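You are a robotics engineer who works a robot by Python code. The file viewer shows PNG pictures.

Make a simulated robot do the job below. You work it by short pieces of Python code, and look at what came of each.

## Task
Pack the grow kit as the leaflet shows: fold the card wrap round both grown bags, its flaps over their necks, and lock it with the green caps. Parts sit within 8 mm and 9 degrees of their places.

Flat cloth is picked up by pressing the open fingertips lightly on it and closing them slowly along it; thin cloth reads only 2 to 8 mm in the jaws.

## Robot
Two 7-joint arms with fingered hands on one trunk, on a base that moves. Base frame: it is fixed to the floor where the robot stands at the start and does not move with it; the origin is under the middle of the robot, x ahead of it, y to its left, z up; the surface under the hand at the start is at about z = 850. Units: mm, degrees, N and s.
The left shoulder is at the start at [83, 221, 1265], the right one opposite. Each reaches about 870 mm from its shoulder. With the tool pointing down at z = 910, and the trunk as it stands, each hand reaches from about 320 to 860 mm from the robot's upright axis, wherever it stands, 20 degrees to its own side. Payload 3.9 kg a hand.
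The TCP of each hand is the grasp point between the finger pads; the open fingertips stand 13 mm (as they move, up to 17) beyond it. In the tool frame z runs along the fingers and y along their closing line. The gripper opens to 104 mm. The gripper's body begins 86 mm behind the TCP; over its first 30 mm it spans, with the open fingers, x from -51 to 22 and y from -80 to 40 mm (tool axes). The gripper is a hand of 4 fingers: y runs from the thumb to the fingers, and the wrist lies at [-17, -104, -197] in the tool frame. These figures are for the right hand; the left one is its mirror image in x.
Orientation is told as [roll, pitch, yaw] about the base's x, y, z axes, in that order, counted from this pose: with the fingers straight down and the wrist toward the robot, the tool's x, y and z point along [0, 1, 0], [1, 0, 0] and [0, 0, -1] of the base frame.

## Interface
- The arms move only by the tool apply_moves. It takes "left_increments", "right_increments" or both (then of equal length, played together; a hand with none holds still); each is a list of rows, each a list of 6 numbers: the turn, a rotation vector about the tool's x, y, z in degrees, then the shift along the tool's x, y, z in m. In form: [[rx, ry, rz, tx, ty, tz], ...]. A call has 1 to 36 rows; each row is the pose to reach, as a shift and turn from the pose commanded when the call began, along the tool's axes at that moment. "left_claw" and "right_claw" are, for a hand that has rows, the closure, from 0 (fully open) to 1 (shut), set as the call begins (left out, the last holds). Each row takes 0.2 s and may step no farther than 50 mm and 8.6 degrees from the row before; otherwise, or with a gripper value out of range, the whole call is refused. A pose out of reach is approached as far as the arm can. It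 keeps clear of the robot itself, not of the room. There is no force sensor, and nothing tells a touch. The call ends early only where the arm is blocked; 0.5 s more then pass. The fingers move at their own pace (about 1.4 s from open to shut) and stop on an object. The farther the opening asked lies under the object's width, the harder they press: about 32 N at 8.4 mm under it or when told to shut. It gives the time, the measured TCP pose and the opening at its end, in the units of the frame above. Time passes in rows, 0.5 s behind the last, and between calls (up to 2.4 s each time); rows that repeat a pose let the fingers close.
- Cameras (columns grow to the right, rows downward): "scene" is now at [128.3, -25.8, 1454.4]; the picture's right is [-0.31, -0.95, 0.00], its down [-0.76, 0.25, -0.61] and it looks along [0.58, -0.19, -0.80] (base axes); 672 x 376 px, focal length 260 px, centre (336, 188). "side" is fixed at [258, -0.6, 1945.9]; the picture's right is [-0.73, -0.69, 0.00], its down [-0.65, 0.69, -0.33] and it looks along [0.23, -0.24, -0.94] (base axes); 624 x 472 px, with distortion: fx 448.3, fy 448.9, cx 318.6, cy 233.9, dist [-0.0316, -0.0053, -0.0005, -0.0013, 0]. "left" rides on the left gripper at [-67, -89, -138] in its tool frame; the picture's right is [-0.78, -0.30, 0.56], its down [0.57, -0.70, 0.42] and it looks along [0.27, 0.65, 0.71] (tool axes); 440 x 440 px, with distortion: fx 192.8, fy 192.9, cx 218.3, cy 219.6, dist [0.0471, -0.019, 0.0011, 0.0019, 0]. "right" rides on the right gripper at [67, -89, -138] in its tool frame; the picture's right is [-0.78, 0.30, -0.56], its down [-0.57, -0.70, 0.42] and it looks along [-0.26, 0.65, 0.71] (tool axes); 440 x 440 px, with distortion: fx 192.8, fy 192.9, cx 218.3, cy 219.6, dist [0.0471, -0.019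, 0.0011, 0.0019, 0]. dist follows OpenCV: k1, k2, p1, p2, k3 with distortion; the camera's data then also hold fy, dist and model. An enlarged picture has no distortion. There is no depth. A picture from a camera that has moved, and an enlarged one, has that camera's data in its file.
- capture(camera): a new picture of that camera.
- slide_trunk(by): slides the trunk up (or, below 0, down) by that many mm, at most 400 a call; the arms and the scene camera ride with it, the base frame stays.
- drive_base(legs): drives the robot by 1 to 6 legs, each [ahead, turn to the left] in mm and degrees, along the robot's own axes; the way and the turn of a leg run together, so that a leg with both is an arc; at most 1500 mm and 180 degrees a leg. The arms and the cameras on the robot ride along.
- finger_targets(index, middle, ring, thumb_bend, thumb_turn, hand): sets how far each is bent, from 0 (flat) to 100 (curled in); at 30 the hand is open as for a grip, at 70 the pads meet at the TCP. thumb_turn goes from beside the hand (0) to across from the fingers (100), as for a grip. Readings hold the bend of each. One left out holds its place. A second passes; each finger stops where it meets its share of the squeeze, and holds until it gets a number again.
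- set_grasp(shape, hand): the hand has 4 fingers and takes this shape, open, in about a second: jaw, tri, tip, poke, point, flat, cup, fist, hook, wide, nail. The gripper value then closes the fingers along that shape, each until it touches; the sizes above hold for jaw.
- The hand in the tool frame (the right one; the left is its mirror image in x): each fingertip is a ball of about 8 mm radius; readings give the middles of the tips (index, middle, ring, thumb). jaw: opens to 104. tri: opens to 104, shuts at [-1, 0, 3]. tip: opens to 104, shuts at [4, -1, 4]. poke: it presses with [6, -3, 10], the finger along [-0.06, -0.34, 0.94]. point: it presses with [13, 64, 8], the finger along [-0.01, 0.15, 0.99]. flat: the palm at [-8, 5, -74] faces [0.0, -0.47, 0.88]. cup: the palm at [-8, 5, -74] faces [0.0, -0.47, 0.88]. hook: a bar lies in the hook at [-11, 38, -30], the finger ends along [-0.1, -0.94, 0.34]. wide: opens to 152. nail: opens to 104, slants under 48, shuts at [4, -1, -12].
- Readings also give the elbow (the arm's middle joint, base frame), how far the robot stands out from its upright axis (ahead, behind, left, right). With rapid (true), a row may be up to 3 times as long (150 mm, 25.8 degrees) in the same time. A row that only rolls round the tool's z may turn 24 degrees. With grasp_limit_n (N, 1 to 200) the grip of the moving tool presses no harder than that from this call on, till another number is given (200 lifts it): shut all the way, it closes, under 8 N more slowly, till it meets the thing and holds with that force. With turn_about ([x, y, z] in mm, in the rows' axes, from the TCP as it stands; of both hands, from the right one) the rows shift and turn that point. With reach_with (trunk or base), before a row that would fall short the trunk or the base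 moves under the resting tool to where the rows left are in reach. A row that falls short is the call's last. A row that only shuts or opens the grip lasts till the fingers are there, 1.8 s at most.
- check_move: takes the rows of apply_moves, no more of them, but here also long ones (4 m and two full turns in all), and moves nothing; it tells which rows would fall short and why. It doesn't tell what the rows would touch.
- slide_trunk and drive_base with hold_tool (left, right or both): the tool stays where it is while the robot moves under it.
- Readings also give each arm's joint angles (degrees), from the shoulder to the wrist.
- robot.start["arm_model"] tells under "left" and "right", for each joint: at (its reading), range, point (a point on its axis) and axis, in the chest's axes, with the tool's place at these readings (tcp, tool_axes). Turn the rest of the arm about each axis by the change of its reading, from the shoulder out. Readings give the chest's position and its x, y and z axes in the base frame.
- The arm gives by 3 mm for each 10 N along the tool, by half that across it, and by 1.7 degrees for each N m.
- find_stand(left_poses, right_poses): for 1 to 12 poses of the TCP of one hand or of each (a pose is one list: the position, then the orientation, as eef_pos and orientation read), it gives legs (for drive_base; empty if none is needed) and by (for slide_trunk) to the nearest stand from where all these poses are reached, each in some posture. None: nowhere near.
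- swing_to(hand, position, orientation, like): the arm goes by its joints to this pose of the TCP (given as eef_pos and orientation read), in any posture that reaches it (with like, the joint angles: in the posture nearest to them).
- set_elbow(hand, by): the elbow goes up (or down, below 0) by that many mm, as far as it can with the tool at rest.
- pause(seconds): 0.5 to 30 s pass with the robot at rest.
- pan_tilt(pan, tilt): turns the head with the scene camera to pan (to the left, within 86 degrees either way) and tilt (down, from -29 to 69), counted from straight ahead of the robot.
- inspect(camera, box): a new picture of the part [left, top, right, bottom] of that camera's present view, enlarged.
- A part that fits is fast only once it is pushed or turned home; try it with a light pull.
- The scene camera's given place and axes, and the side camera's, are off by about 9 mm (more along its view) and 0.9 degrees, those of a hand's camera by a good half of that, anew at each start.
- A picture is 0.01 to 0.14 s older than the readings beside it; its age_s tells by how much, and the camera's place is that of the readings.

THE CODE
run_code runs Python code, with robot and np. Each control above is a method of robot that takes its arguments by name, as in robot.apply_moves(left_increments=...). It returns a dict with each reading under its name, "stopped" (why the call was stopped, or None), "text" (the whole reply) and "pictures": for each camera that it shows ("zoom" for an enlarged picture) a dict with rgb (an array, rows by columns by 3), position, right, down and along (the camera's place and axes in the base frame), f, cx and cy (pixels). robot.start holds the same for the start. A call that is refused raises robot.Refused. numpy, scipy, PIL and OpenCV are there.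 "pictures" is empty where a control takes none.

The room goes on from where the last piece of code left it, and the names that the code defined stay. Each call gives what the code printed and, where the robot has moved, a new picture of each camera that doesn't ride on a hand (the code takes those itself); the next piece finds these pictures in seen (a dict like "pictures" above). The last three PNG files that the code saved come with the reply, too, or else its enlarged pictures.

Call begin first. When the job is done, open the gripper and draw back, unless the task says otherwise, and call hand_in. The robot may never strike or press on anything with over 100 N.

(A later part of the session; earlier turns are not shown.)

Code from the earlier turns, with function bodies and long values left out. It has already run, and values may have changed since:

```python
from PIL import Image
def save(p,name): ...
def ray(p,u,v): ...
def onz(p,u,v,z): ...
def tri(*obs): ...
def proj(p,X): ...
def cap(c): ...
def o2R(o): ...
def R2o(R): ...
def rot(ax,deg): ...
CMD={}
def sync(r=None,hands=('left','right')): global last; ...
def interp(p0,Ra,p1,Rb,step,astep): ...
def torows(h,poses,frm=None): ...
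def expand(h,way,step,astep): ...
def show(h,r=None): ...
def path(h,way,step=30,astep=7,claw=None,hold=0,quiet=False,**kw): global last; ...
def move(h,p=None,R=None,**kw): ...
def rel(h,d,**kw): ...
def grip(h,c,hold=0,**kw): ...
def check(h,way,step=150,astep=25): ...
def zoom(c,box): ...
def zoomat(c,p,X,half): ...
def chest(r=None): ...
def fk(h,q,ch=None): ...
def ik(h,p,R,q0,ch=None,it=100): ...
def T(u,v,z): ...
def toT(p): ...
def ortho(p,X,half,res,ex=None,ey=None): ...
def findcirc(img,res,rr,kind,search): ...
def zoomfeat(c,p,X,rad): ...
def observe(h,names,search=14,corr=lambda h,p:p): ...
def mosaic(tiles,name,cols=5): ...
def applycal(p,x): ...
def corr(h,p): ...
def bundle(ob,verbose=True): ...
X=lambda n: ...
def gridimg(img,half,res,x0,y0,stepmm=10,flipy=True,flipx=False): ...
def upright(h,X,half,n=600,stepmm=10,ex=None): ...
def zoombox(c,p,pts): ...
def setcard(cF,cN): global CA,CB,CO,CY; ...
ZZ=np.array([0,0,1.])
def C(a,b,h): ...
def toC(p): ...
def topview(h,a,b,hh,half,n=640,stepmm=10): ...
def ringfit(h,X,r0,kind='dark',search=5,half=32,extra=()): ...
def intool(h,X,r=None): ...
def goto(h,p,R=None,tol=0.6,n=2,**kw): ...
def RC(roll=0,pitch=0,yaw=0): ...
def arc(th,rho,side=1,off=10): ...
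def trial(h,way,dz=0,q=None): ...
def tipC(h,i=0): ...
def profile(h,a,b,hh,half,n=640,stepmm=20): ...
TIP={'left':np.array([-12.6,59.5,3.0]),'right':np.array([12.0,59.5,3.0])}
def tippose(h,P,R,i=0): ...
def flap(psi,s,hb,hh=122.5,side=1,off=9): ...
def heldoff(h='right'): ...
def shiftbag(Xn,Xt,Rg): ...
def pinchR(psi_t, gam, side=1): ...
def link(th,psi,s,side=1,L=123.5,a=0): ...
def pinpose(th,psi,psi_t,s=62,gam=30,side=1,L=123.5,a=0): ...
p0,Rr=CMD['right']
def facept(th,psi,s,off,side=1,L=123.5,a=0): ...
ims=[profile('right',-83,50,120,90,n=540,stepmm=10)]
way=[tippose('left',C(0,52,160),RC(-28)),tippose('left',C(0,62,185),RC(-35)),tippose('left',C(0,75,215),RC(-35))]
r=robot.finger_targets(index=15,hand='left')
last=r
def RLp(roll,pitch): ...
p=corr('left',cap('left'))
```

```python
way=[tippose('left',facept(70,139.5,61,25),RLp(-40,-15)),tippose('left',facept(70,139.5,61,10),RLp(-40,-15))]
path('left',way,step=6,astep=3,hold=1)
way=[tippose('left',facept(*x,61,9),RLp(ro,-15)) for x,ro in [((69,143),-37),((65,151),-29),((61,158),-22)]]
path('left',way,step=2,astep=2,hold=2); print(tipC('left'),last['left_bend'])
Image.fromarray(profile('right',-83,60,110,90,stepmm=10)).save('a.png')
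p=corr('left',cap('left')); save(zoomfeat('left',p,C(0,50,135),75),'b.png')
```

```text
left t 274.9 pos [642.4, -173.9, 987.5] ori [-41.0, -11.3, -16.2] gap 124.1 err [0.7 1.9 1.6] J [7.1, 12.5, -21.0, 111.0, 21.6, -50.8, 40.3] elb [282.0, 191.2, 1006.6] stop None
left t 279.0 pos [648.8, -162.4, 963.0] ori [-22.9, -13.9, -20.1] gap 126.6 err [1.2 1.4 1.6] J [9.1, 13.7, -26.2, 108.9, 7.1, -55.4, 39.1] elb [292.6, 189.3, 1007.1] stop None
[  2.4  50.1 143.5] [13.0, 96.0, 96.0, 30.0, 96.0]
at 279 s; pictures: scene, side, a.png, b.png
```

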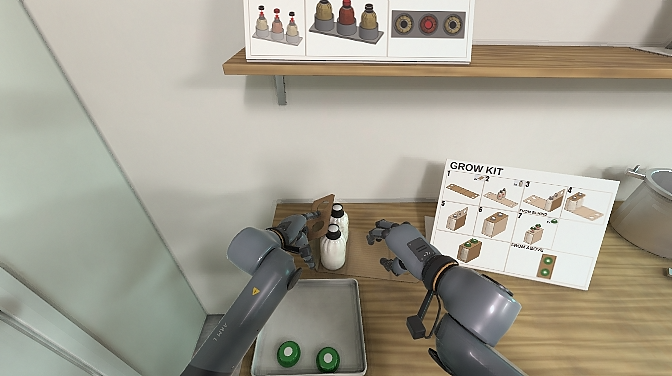

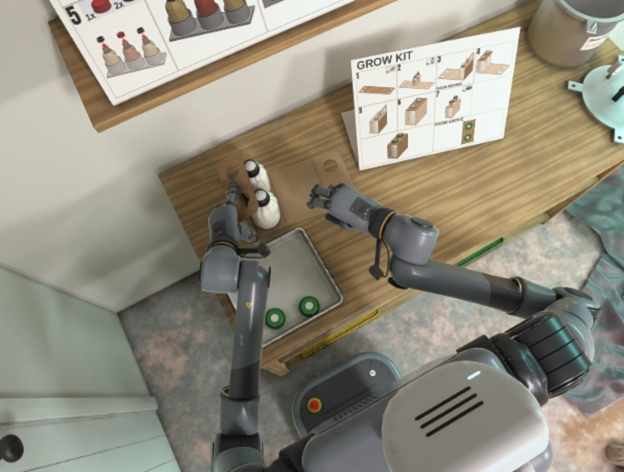

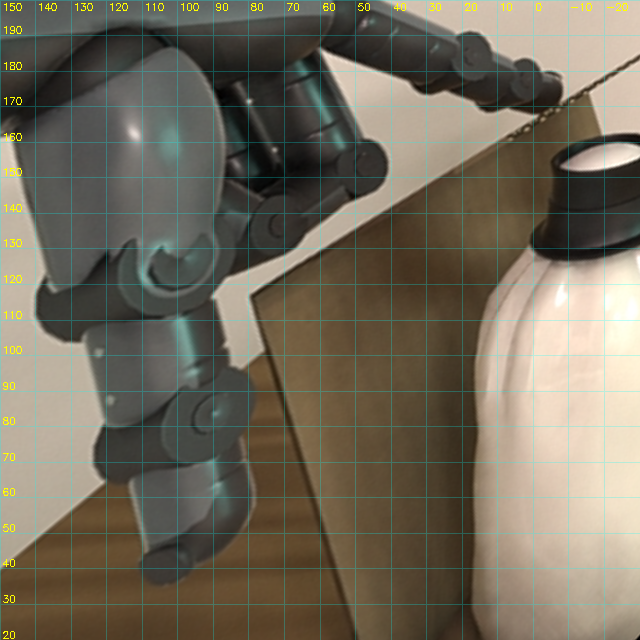

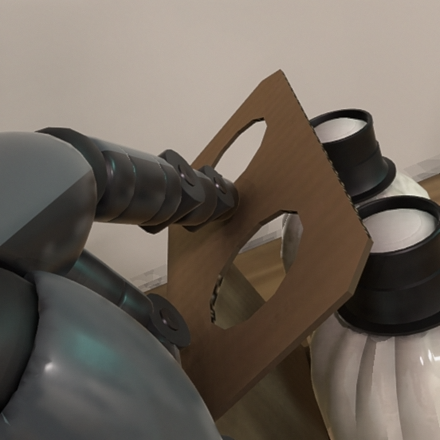

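```python
way=[tippose('left',C(0,52,162),RLp(-28,-15)),tippose('left',C(0,60,215),RLp(-30,-15))]
path('left',way,step=5,astep=3,quiet=True)
move('right',C(-150,-160,190),RC(0,-38,42),step=20,quiet=True)
r=robot.finger_targets(index=30,middle=30,ring=96,hand='left'); last=r; print(r['left_fingertips'],r['left_bend'])
TIP['left']=np.array([-12.6,59.8,3.3])
move('left',*tippose('left',C(0,15,205),RC(-22)),step=10,astep=4,hold=2)
print([tipC('left',i) for i in range(4)])
Image.fromarray(profile('right',-83,60,130,100,stepmm=10)).save('a.png')
Image.fromarray(profile('right',0,40,150,70,stepmm=10)).save('c.png')
p=corr('left',cap('left')); save(zoomfeat('left',p,C(0,30,170),75),'b.png')
```

```text
[[-12.2, 54.8, 4.3], [11.1, 9.0, -16.4], [28.7, -14.1, -55.4], [-3.6, -61.5, 0.5]] [33.0, 76.0, 96.0, 30.0, 96.0]
left t 287.2 pos [651.0, -188.1, 1056.7] ori [-22.3, -0.1, -26.3] gap 100.7 err [1.7 1.9 1.3] J [29.6, 15.0, -22.3, 107.4, 25.8, -83.0, 40.6] elb [388.5, 152.8, 1052.9] stop None
[array([ -4.3,  17.3, 205.4]), array([ -1.6,  39.6, 198. ]), array([-73.2,  78. , 245. ]), array([-120.6,   27. ,  205.5])]
at 287 s; pictures: scene, side, a.png, c.png, b.png
```

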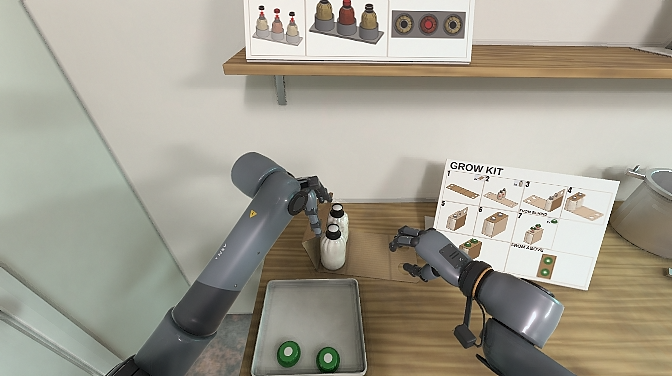

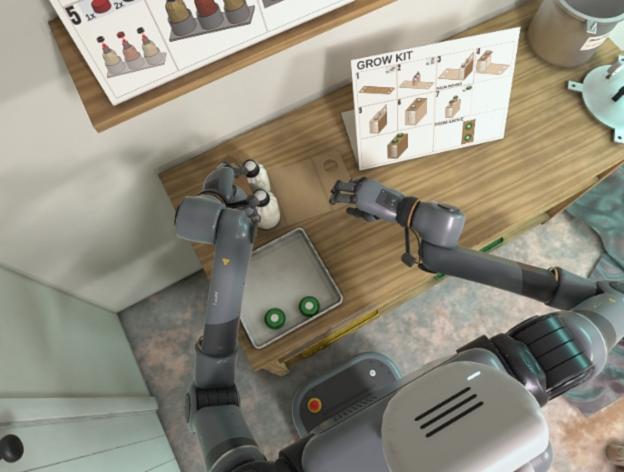

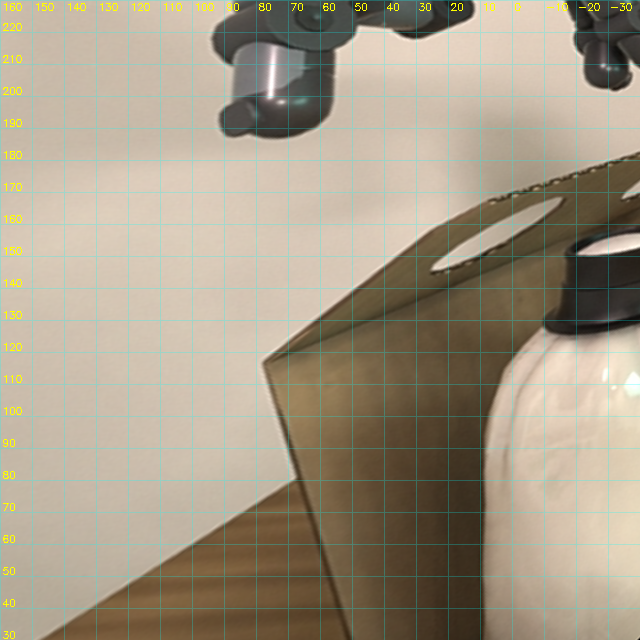

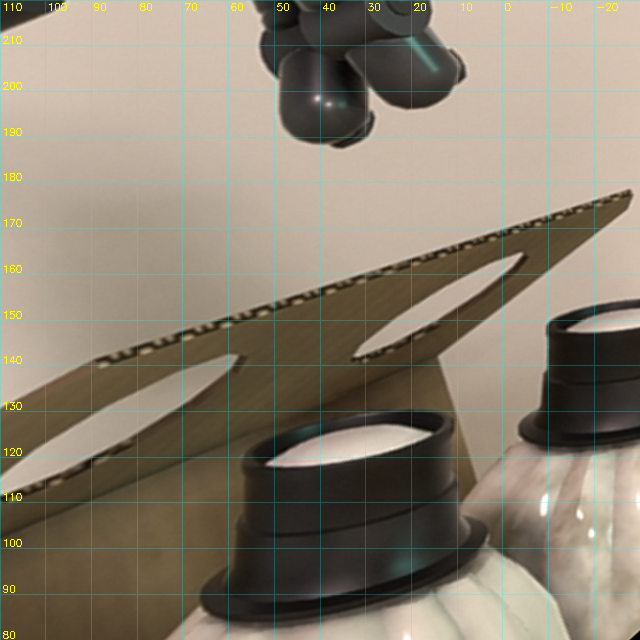

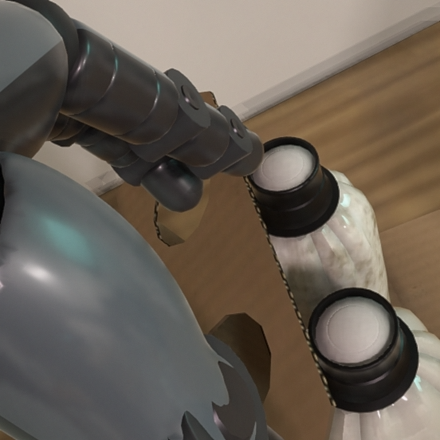

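```python
TIP['left']=np.array([-12.4,56.5,4.0])
def catch(th,psi,s=84,off=2,side=1,L=123.5,tilt=18):
    h='left' if side==1 else 'right'
    return tippose(h,facept(th,psi,s,off,side,L),RC(side*(psi-180+tilt)))
path('left',[catch(72.5,141.3,91,14),catch(72.5,141.3,91,1),catch(72.5,141.3,84,0)],step=3,astep=2,hold=2)
ims=[profile('right',0,45,140,70,n=560,stepmm=10)]
path('left',[catch(67,148,off=0),catch(61,156,off=0)],step=2.5,astep=2,hold=2); print([tipC('left',i) for i in range(2)])
ims.append(profile('right',0,45,140,70,n=560,stepmm=10)); ims.append(profile('right',-83,60,110,70,n=560,stepmm=10)); mosaic(ims,'a.png',3)
p=corr('left',cap('left')); save(zoomfeat('left',p,C(0,30,140),75),'b.png')
```

```text
left t 290.7 pos [651.7, -192.3, 1020.9] ori [-20.8, 0.2, -26.2] gap 100.9 err [0.5 1.2 0.2] J [27.6, 14.9, -24.7, 104.5, 23.4, -78.8, 39.7] elb [379.2, 157.1, 1044.7] stop None
left t 294.0 pos [657.1, -181.9, 997.4] ori [-6.1, -0.2, -26.2] gap 103.4 err [0.9 1.5 1.5] J [30.1, 16.7, -32.4, 101.5, 13.8, -81.8, 39.8] elb [388.9, 156.1, 1052.1] stop None
[array([  0.8,  26.5, 143.8]), array([  4. ,  49.1, 140.2])]
at 294 s; pictures: scene, side, a.png, b.png
```

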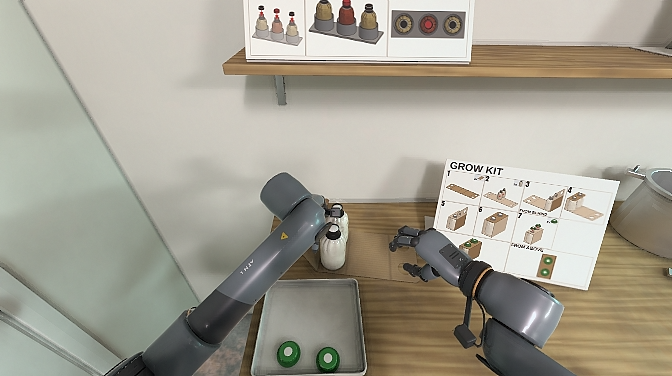

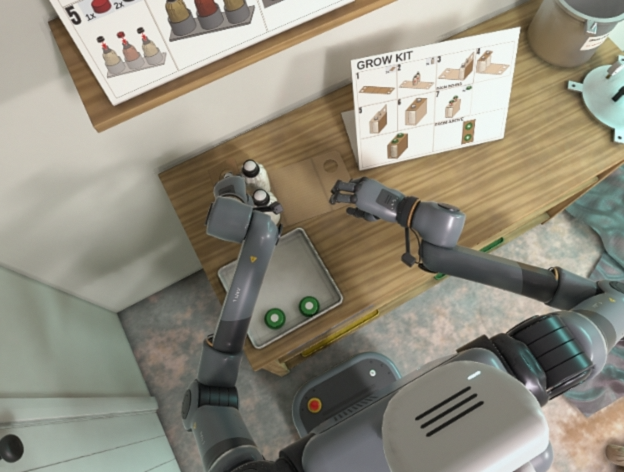

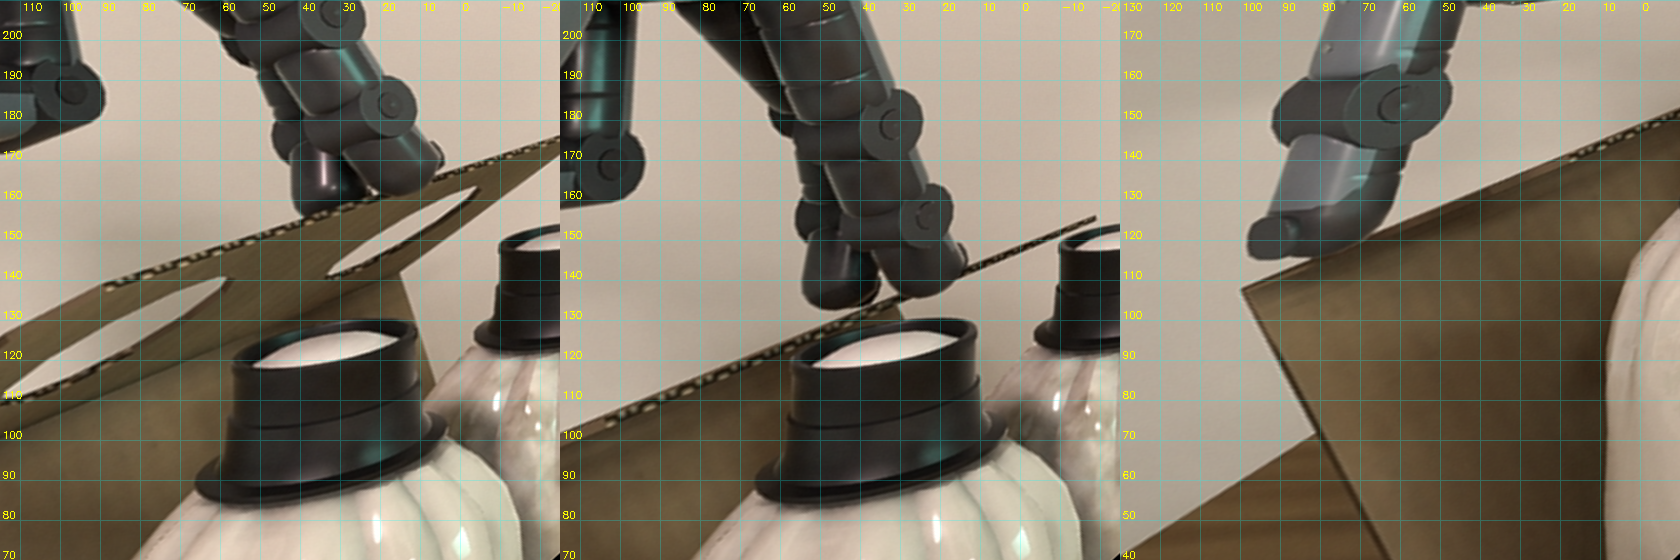

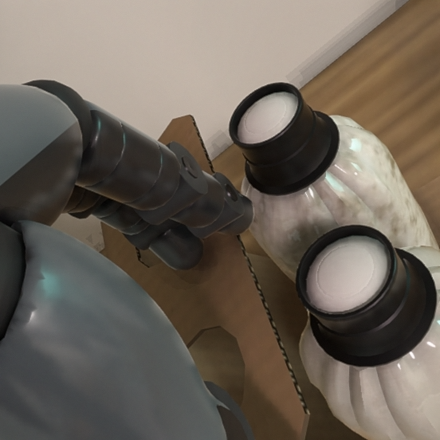

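```python
path('left',[catch(56,165,off=-1),catch(52.5,173,off=-1)],step=2.5,astep=2,hold=12); print([tipC('left',i) for i in range(2)])
ims=[profile('right',0,55,110,70,n=560,stepmm=10),profile('right',-83,70,80,90,n=560,stepmm=10)]; mosaic(ims,'a.png',2)
p=corr('left',cap('left')); save(zoomfeat('left',p,C(0,40,110),75),'b.png')
```

```text
left t 299.7 pos [660.0, -174.5, 966.1] ori [10.9, 0.2, -26.2] gap 103.4 err [0.6 2.4 1.5] J [34.2, 17.3, -43.0, 95.0, 4.1, -85.5, 41.0] elb [401.5, 145.3, 1065.7] stop None
[array([  0.2,  35.4, 108.7]), array([ 10.2,  57.7, 113.3])]
at 301 s; pictures: scene, side, a.png, b.png
```

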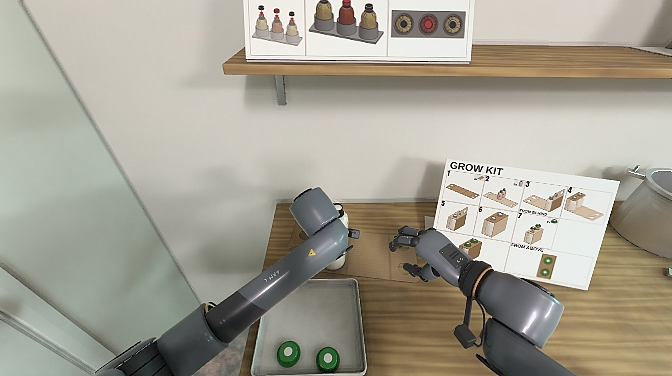

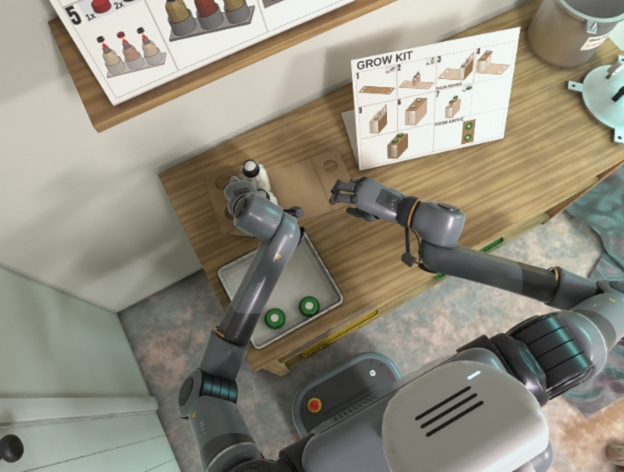

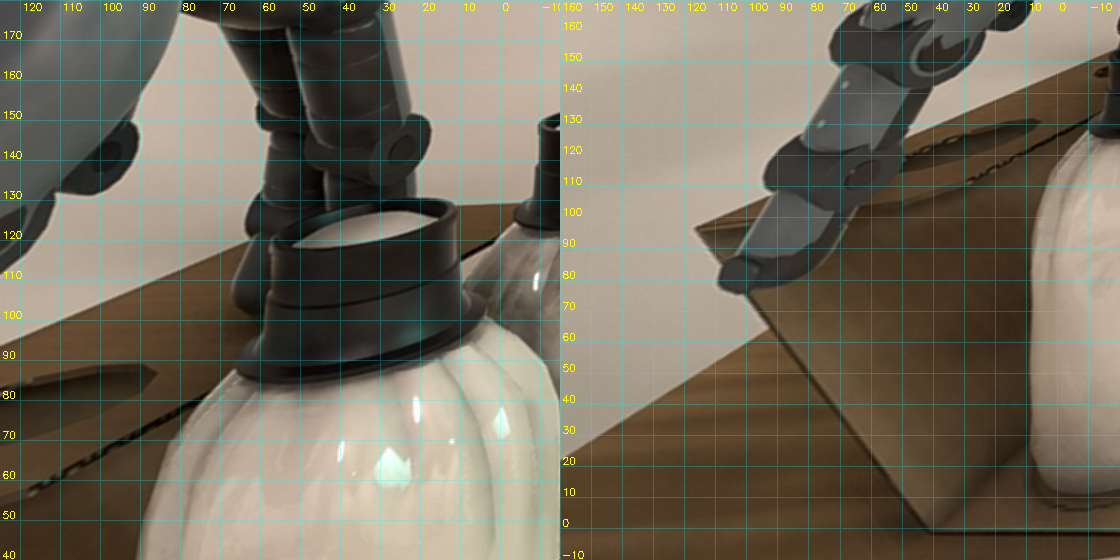

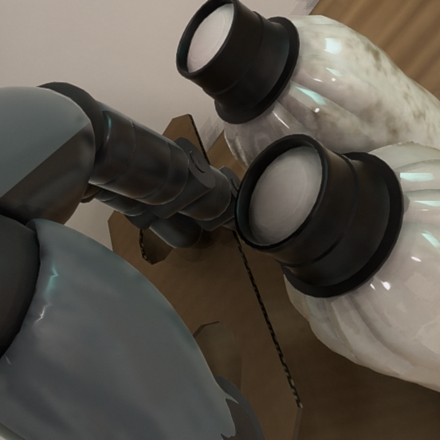

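```python
path('left',[catch(56,162,off=0),catch(60,152,off=0),catch(65,149,off=1),catch(70,152,s=86,off=2),catch(72,152,s=90,off=6),catch(72,150,s=90,off=35)],step=3,astep=2,hold=3)
ims=[profile('right',0,30,130,70,n=560,stepmm=10),profile('right',-83,50,110,70,n=560,stepmm=10)]; mosaic(ims,'a.png',2)
p=corr('left',cap('left')); save(zoomfeat('left',p,C(0,30,135),75),'b.png')
```

```text
left t 309.1 pos [655.3, -187.6, 1045.6] ori [-11.8, 0.0, -26.2] gap 105.0 err [1.4 0.5 0.5] J [32.6, 16.0, -27.5, 105.0, 19.7, -86.1, 40.3] elb [397.4, 147.4, 1061.5] stop None
at 309 s; pictures: scene, side, a.png, b.png
```

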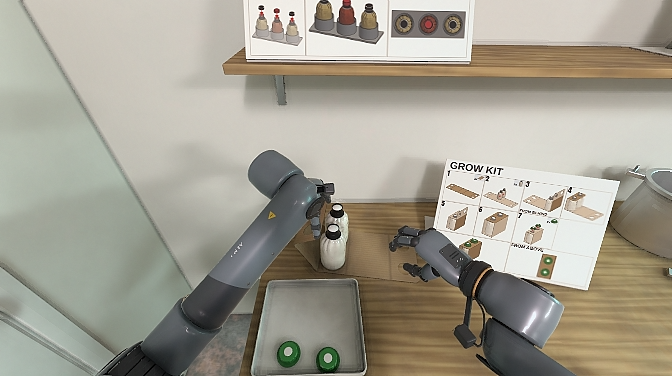

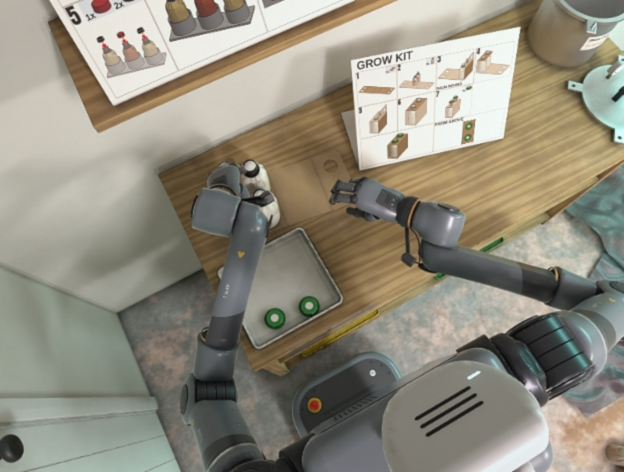

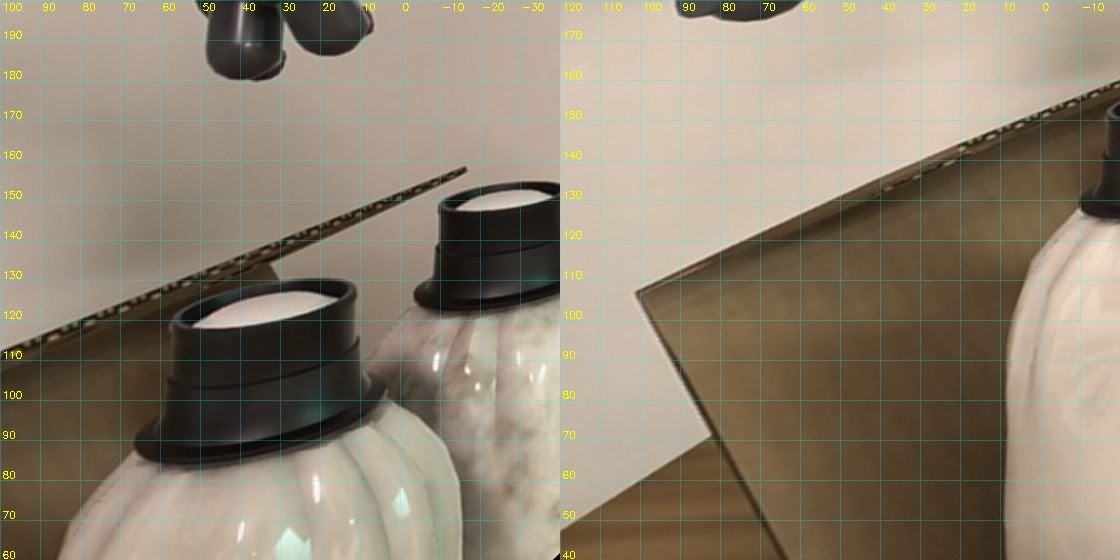

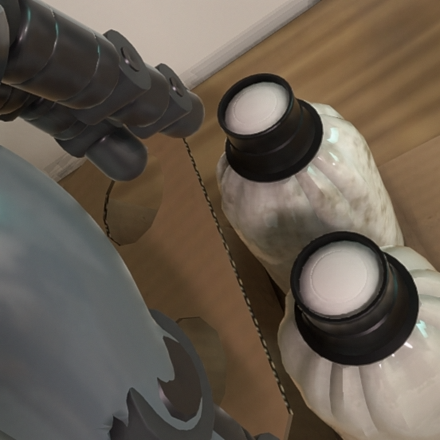

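```python
path('left',[(C(-80,110,235),RC(-10,-15,-10)),(C(-180,180,175),RC(0,-40,-20))],step=20,hold=1)
def pp(th,psi,psi_t,s=64,gam=12): return pinpose(th,psi,psi_t,s=s,gam=gam)
p1,R1=pp(61,156,125,s=92)
way=[(C(-40,-90,215),RC(0,-30,70)),(p1+[0,0,45],R1),(p1,R1)]
trial('right',way+[pp(61,156,125),pp(88,156,135),pp(90,175,145)]); print(check('right',way+[pp(61,156,125),pp(88,156,135),pp(90,175,145)])[:200])
path('right',way[:2],claw=0.8,step=18,astep=5,hold=2); print([tipC('right',i) for i in (0,1,3)])
Image.fromarray(profile('left',-83,50,110,70,n=560,stepmm=10)).save('a.png')
p=corr('right',cap('right')); save(zoomfeat('right',p,C(0,10,150),70),'b.png')
```

```text
left t 312.2 pos [608.7, 1.0, 1027.6] ori [-0.4, -39.7, -45.7] gap 105.0 err [0.2 1.5 0.6] J [-20.6, 35.4, -8.6, 135.9, 34.0, -28.0, -2.4] elb [184.6, 345.7, 1053.3] stop None
 q [  77.   72. -102.  102.   25.   19.   57.] e 0.0 0.0 elbT [ 344. -442. 1319.] wristT [ 611. -260. 1185.]
 q [ 70.  48. -91.  75.  11.  31.  56.] e 0.0 0.0 elbT [ 406. -363. 1246.] wristT [ 684. -178. 1145.]
 q [ 62.  43. -85.  68.   3.  34.  56.] e 0.0 0.0 elbT [ 401. -351. 1204.] wristT [ 684. -178. 1100.]
 q [ 60.  38. -81.  63.  -3.  33.  59.] e 0.0 0.0 elbT [ 404. -329. 1184.] wristT [ 687. -153. 1088.]
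 q [ 50.  42. -70.  64.  -2.  43.  54.] e 0.0 0.0 elbT [ 373. -361. 1159.] wristT [ 678. -223. 1067.]
 q [ 45.  35. -64.  54.   2.  54.  47.] e 0.0 0.0 elbT [ 363. -338. 1123.] wristT [ 676. -240. 1009.]
every row is in reach
right fingertips at the last pose, as now bent (base frame): [[679.0, -244.0, 999.0], [695.0, -256.0, 1001.0], [670.0, -319.0, 1011.0], [673.0, -275.0, 961.0]]
right t 315.9 pos [695.0, -227.0, 1044.1] ori [-11.9, -34.5, 63.3] gap 20.8 err [-0.7  0.2 -0. ] J [79.3, 48.9, -104.6, 79.0, 32.6, 30.9, 41.9] elb [274.4, -474.3, 1288.6] stop None
[array([ -8.4,  32.4, 197.2]), array([  9. ,  30.7, 201.3]), array([ -1.8,   1.3, 179.5])]
at 316 s; pictures: scene, side, a.png, b.png
```

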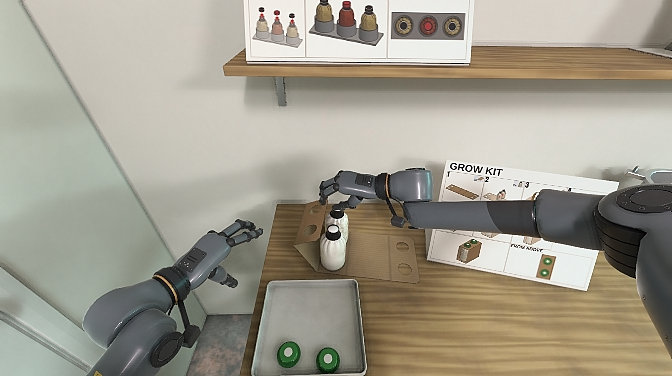

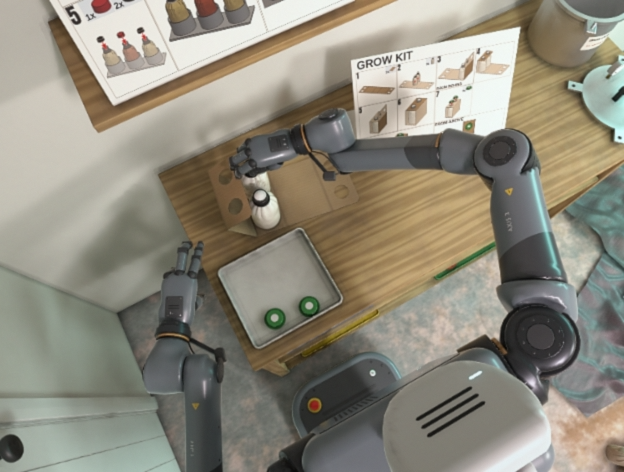

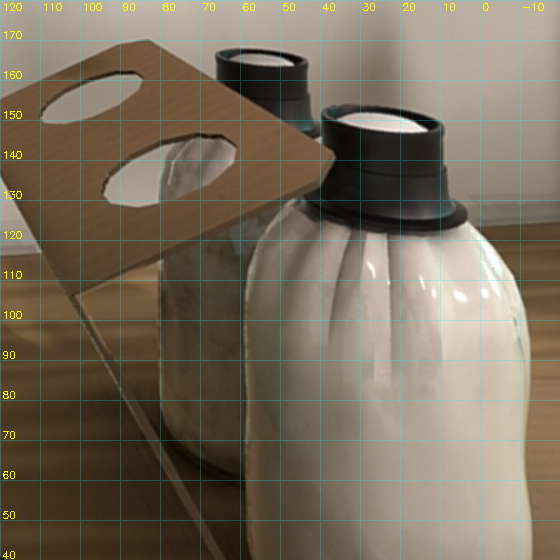

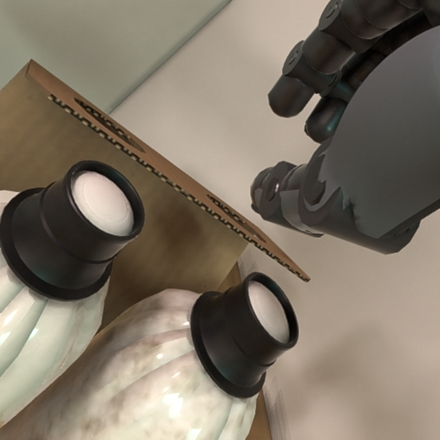

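```python
move('right',p1+CA*1.0,R1,step=6,hold=1); print([tipC('right',i) for i in (0,1,3)])
p=corr('right',cap('right')); za=zoomfeat('right',p,C(0,10,135),70)
p2,R2=pp(61,156,125,s=63)
move('right',p2+CA*1.0,R2,step=4,hold=1); print([tipC('right',i) for i in (0,1,3)])
p=corr('right',cap('right')); zb=zoomfeat('right',p,C(0,10,135),70); mosaic([za['rgb'],zb['rgb']],'b.png',2)
Image.fromarray(profile('left',-83,50,120,70,n=560,stepmm=10)).save('a.png')
```

```text
right t 318.0 pos [695.9, -229.0, 999.4] ori [-11.8, -34.7, 63.3] gap 20.8 err [-0.7 -1.3  0.3] J [75.6, 45.0, -105.3, 74.3, 35.0, 32.7, 37.3] elb [280.2, -461.5, 1259.2] stop None
[array([ -6.8,  31. , 152.5]), array([ 10.7,  29.3, 156.7]), array([ -0.1,  -0. , 134.7])]
right t 319.9 pos [708.2, -205.7, 986.8] ori [-12.0, -34.7, 63.4] gap 20.8 err [-0.1 -1.8 -0.5] J [74.5, 40.3, -104.5, 70.6, 35.6, 31.5, 36.9] elb [291.9, -443.0, 1246.7] stop None
[array([ -6. ,  57.3, 139.9]), array([ 11.5,  55.6, 144.1]), array([  0.7,  26.3, 122.1])]
at 320 s; pictures: scene, side, b.png, a.png
```

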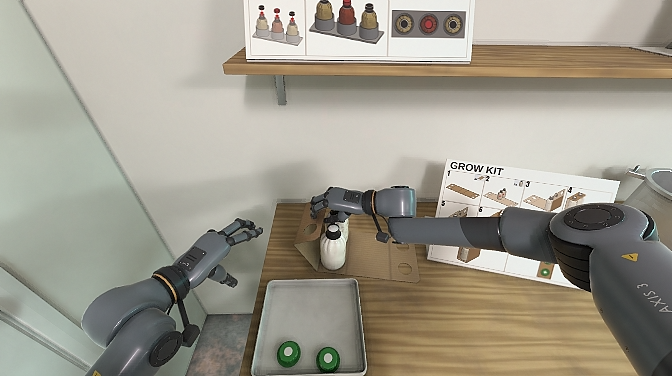

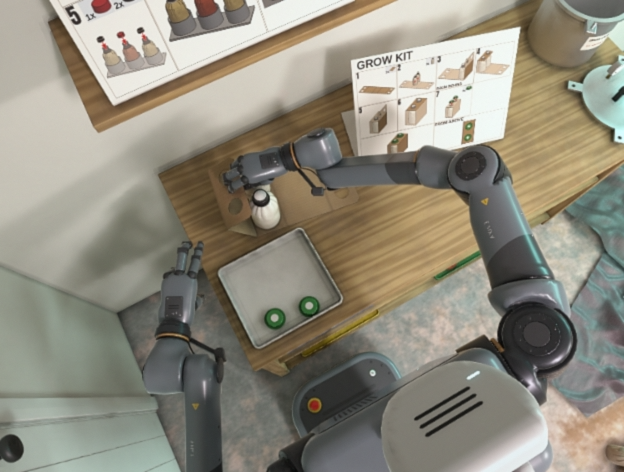

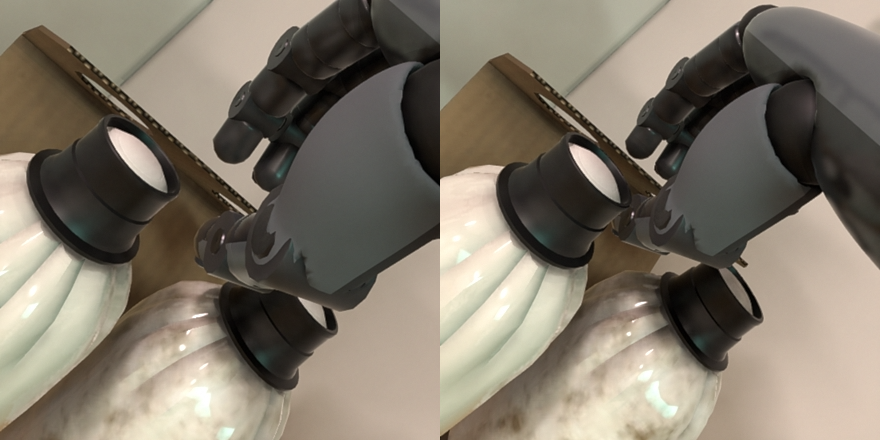

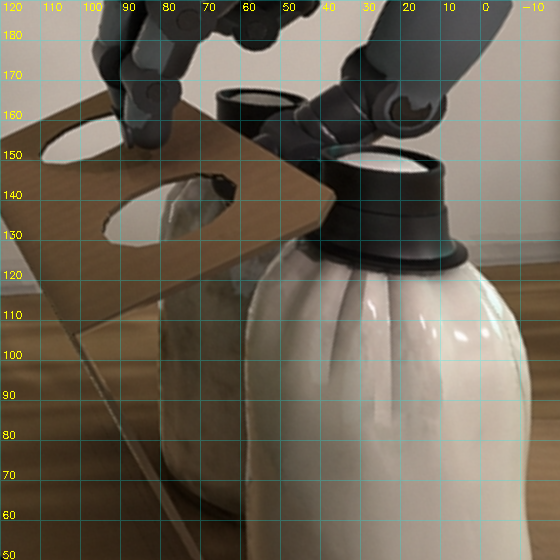

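```python
grip('right',1.0,grasp_limit_n=10,hold=1); print([tipC('right',i) for i in (0,1,3)])
def pp(th,psi,psi_t,s=63,gam=12): return pinpose(th,psi,psi_t,s=s,gam=gam,a=0.5)
path('right',[pp(65,150,125),pp(74,150,128),pp(82,152.5,131),pp(87.5,155,134)],step=3,astep=2,hold=2); print([tipC('right',i) for i in (0,1,3)])
Image.fromarray(profile('left',-83,20,120,70,n=560,stepmm=10)).save('a.png')
p=corr('left',cap('left')); zb=zoomfeat('left',p,C(0,10,135),65)
p=corr('right',cap('right')); mosaic([zb['rgb'],zoomfeat('right',p,C(-20,10,135),70)['rgb']],'b.png',2)
```

```text
right t 321.8 pos [708.4, -204.3, 988.3] ori [-12.1, -35.1, 63.6] gap 5.3 err [ 0.1 -0.4  1. ] J [74.3, 40.2, -104.1, 70.5, 35.7, 31.8, 36.5] elb [293.1, -443.4, 1244.7] stop None
[array([ -8.1,  51. , 138.3]), array([ 11.5,  49.9, 140.1]), array([  0.7,  35.7, 130. ])]
right t 326.9 pos [683.0, -254.0, 1003.1] ori [-11.9, -43.8, 63.7] gap 4.6 err [-0.8 -1.5 -0.3] J [68.6, 47.6, -100.1, 72.7, 36.1, 41.8, 33.5] elb [261.8, -476.1, 1237.9] stop None
[array([ -9.1,  -5. , 153.9]), array([ 10.4,  -8.6, 155.5]), array([ -0.2, -19.1, 144. ])]
at 327 s; pictures: scene, side, a.png, b.png
```

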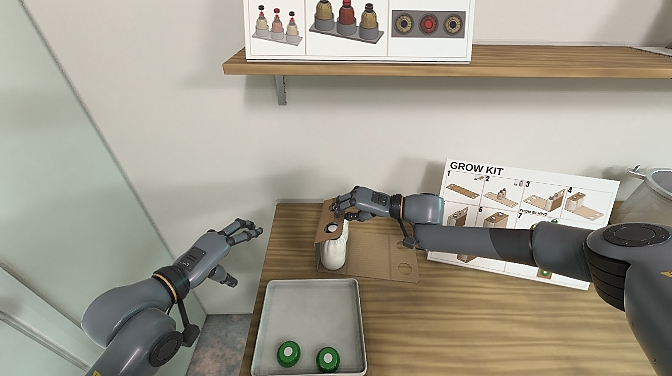

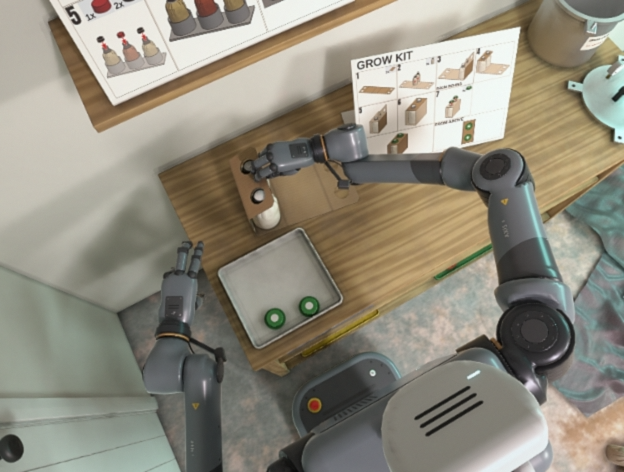

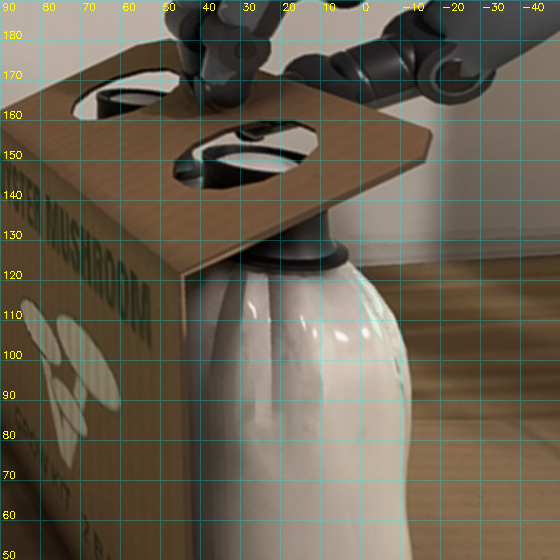

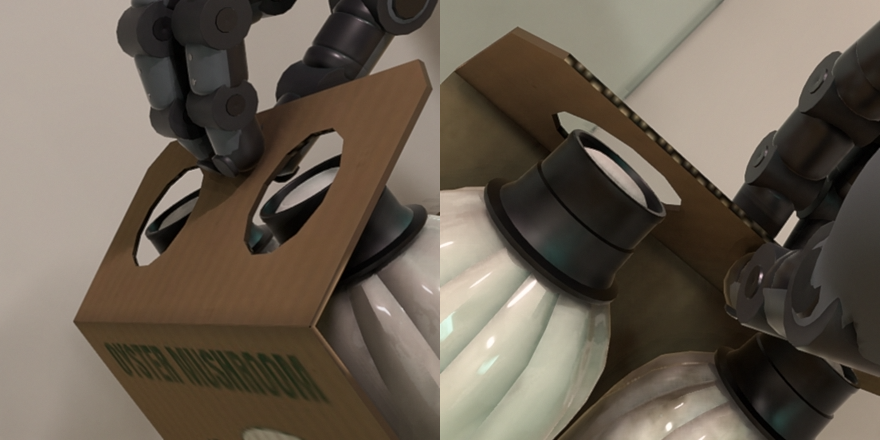

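```python
path('right',[pp(89.8,160,136),pp(90,169,141)],step=2,astep=2,hold=2)
ims=[profile('left',-83,15,120,65,n=560,stepmm=10)]
path('right',[pp(89.6,177,146),pp(89.3,183,149)],step=2,astep=2,hold=2); print([tipC('right',i) for i in (0,1,3)])
ims.append(profile('left',-83,15,120,65,n=560,stepmm=10)); mosaic(ims,'a.png',2)
p=corr('left',cap('left')); zb=zoomfeat('left',p,C(0,10,135),65)
p=corr('right',cap('right')); mosaic([zb['rgb'],zoomfeat('right',p,C(-20,10,125),70)['rgb']],'b.png',2)
```

```text
right t 329.6 pos [679.3, -263.9, 990.3] ori [-12.6, -50.9, 63.9] gap 4.8 err [ 0.  -2.   1.7] J [63.2, 44.5, -98.2, 66.4, 38.9, 50.6, 29.8] elb [256.1, -470.7, 1207.3] stop None
right t 331.9 pos [679.1, -261.7, 974.8] ori [-12.6, -59.3, 64.3] gap 5.5 err [-0.2 -0.   1.9] J [58.3, 37.7, -96.5, 55.9, 41.4, 60.9, 28.4] elb [259.9, -447.7, 1174.5] stop None
[array([ -9.2, -14.7, 128. ]), array([  9.9, -18.4, 129.1]), array([ -1.5, -26.4, 113.3])]
at 332 s; pictures: scene, side, a.png, b.png
```

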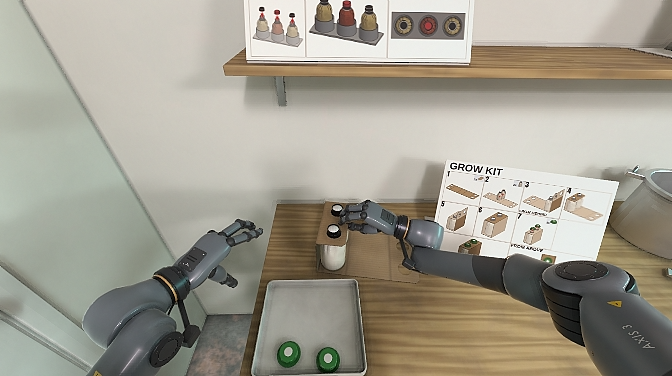

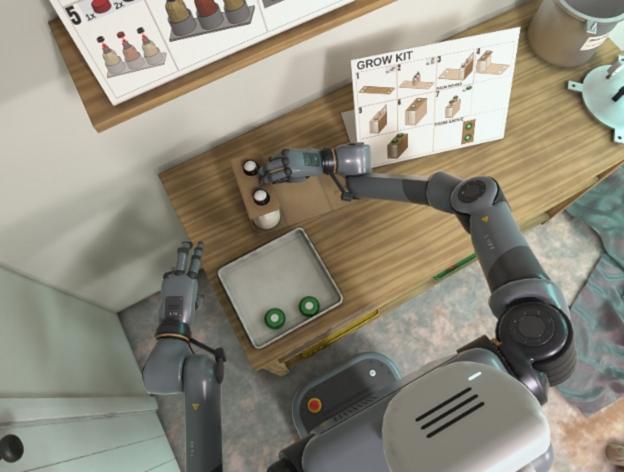

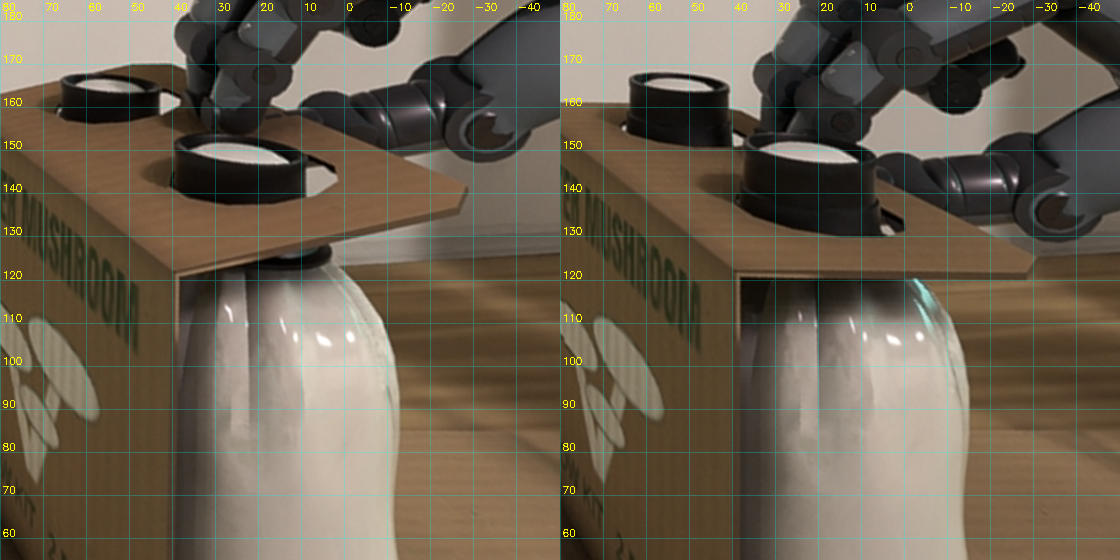

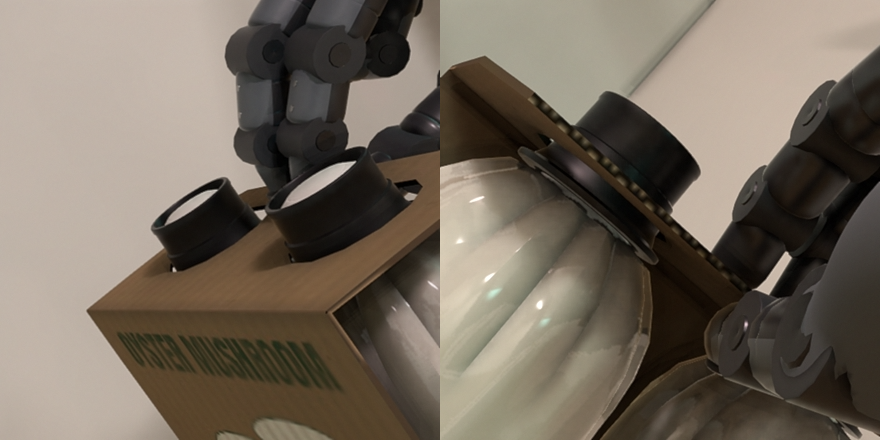

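```python
rel('right',3*CB+[0,0,-3],step=1.5,hold=3)
grip('right',0.86,hold=1,quiet=True); grip('right',0.72,hold=1); print([tipC('right',i) for i in (0,1,3)])
ims=[profile('left',-83,15,120,65,n=560,stepmm=10)]
rel('right',-6*CB+[0,0,5],step=2,hold=2,quiet=True)
ims.append(profile('left',-83,15,120,65,n=560,stepmm=10))
rel('right',-40*CB+[0,0,3]-8*CA,step=4,hold=2); print([tipC('right',i) for i in (0,1,3)])
ims.append(profile('left',-83,15,120,65,n=560,stepmm=10)); mosaic(ims,'a.png',3)
p=corr('right',cap('right')); save(zoomfeat('right',p,C(-20,10,125),70),'b.png')
```

```text
right t 333.3 pos [679.6, -259.6, 973.1] ori [-12.7, -59.4, 64.2] gap 5.3 err [-1.1 -0.6  3.2] J [58.2, 36.9, -96.5, 55.2, 41.5, 61.1, 28.3] elb [266.8, -443.9, 1169.1] stop None
right t 335.8 pos [681.0, -261.4, 970.6] ori [-12.1, -58.8, 63.7] gap 30.0 err [ 0.3 -2.4  0.7] J [58.3, 37.0, -96.8, 55.2, 41.4, 60.6, 28.6] elb [266.8, -443.9, 1169.1] stop None
[array([ -7.6,  -5.6, 134.6]), array([ 11.8, -10.2, 137.2]), array([  1.1, -32.1,  97.7])]
right t 339.8 pos [652.3, -297.2, 977.1] ori [-12.1, -58.8, 63.7] gap 30.0 err [-0.9 -0.4 -0.8] J [58.1, 45.2, -97.9, 62.4, 41.3, 62.4, 27.8] elb [239.8, -472.4, 1188.7] stop None
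[array([-17.6, -50.4, 141.1]), array([  1.8, -55. , 143.7]), array([ -8.9, -76.9, 104.2])]
at 340 s; pictures: scene, side, a.png, b.png
```

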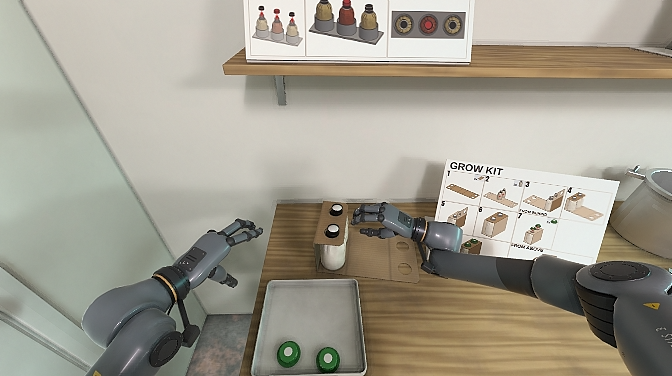

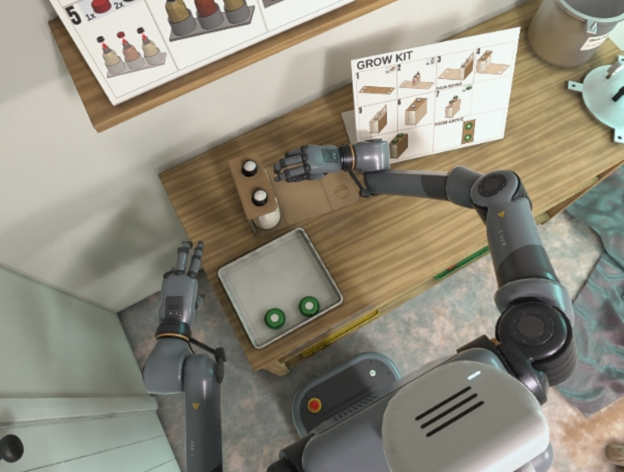

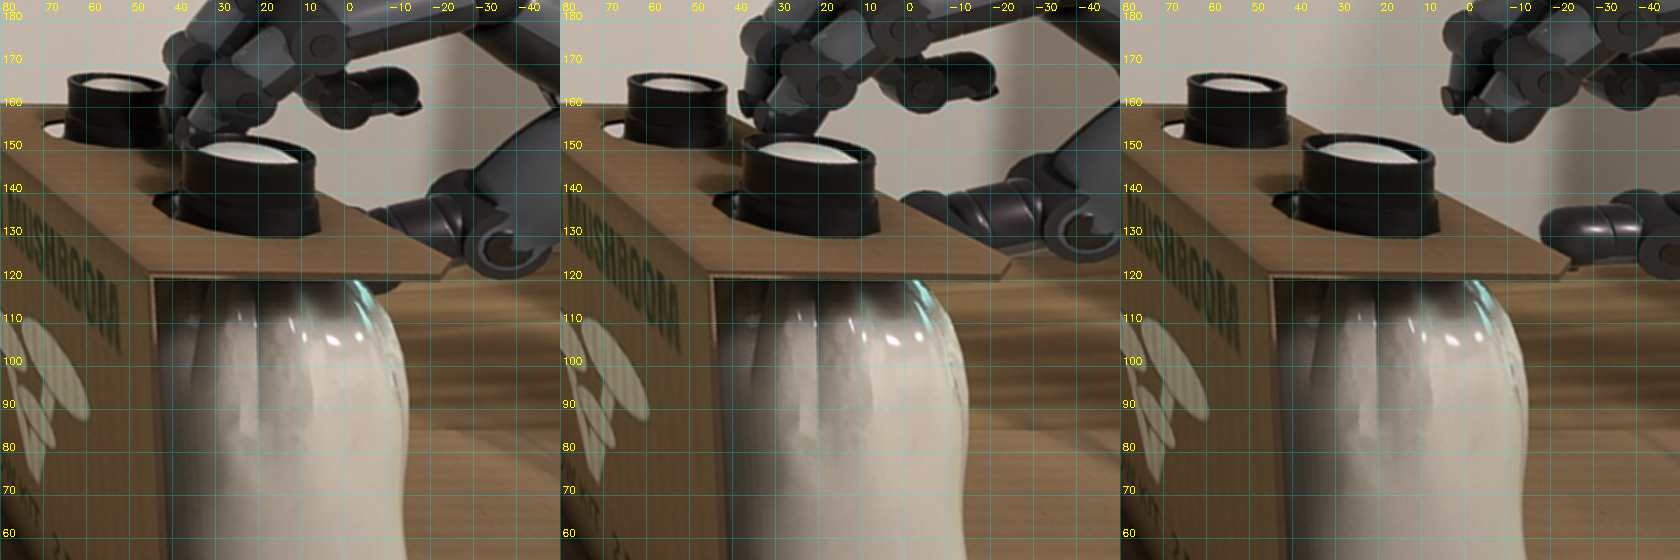

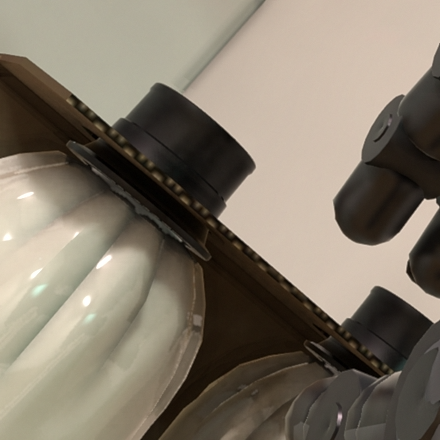

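```python
print('leaflet corner',toC(T(701,-279,851)),toC(T(593,-688,851)))
way=[(C(-50,-110,170),RC(0,-35,55)),(C(-90,-190,130),RC(0,-5,10)),(C(-72,-208,90),RC(0,0,0))]
print(check('right',way)[:60]); path('right',way,step=18,astep=5,hold=1)
r=robot.set_grasp(shape='nail',hand='right'); last=r; print(r['right_fingertips'],r['right_finger_gap'],r['right_bend'])
for c in (0.5,0.58,0.66,0.74,0.82,0.9,1.0,0.66):
    grip('right',c,hold=2,quiet=True,grasp_limit_n=5); print(c,last['right_fingertips'],last['right_finger_gap'],last['right_bend'])
Image.fromarray(topview('right',-30,-200,0,70,700)).save('a.png')
im,z,ex=upright('left',np.array(last['right_eef_pos']),45); Image.fromarray(im).save('b.png')
save(cap('right'),'c.png')
```

```text
leaflet corner [   3.  -281.1   -1. ] [ -55.3 -700.    -1. ]
every row is in reach
right fingertips at the last pose, as 
right t 344.9 pos [531.9, -396.0, 941.6] ori [-0.1, 0.2, -26.3] gap 30.0 err [-2.4  0.4 -0.4] J [15.7, 39.9, -33.2, 114.1, 13.3, -78.1, 53.3] elb [100.5, -449.0, 1071.9] stop None
[[11.5, 56.7, 3.6], [-11.0, -3.2, -43.4], [-29.4, -7.5, -53.3], [-0.3, -59.0, 0.5]] 95.5 [32.0, 91.0, 95.0, 34.0, 98.0]
0.5 [[9.5, 32.9, -9.1], [-11.2, -2.8, -44.4], [-29.4, -7.5, -53.3], [-0.6, -35.0, -10.1]] 51.9 [57.0, 93.0, 95.0, 40.0, 100.0]
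0.58 [[9.8, 28.0, -12.1], [-11.2, -2.8, -44.4], [-29.4, -7.5, -53.3], [-0.4, -30.6, -12.8]] 43.5 [63.0, 93.0, 95.0, 42.0, 100.0]
0.66 [[9.1, 23.9, -10.6], [-11.0, -2.6, -46.6], [-29.4, -7.5, -53.3], [1.0, -25.4, -12.3]] 35.1 [68.0, 93.0, 95.0, 48.0, 100.0]
0.74 [[8.7, 20.6, -11.9], [-11.0, -2.6, -46.6], [-29.4, -7.5, -53.3], [1.4, -22.7, -13.2]] 27.0 [71.0, 93.0, 95.0, 50.0, 100.0]
0.82 [[8.1, 16.3, -10.3], [-11.0, -2.6, -46.6], [-29.4, -7.5, -53.3], [1.1, -18.0, -13.0]] 18.5 [72.0, 93.0, 95.0, 50.0, 100.0]
0.9 [[7.9, 11.8, -11.4], [-11.4, -3.1, -45.5], [-29.4, -7.5, -53.3], [0.9, -13.8, -12.9]] 11.3 [74.0, 93.0, 95.0, 50.0, 100.0]
1.0 [[7.1, 2.6, -12.0], [-10.9, -2.9, -50.3], [-30.3, -6.4, -59.3], [0.5, -7.3, -13.7]] 0.3 [76.0, 96.0, 98.0, 54.0, 100.0]
0.66 [[8.5, 24.0, -11.9], [-10.6, -4.0, -46.4], [-29.7, -7.1, -54.4], [1.3, -25.8, -13.1]] 35.5 [68.0, 93.0, 95.0, 48.0, 100.0]
at 358 s; pictures: scene, side, a.png, b.png, c.png
```

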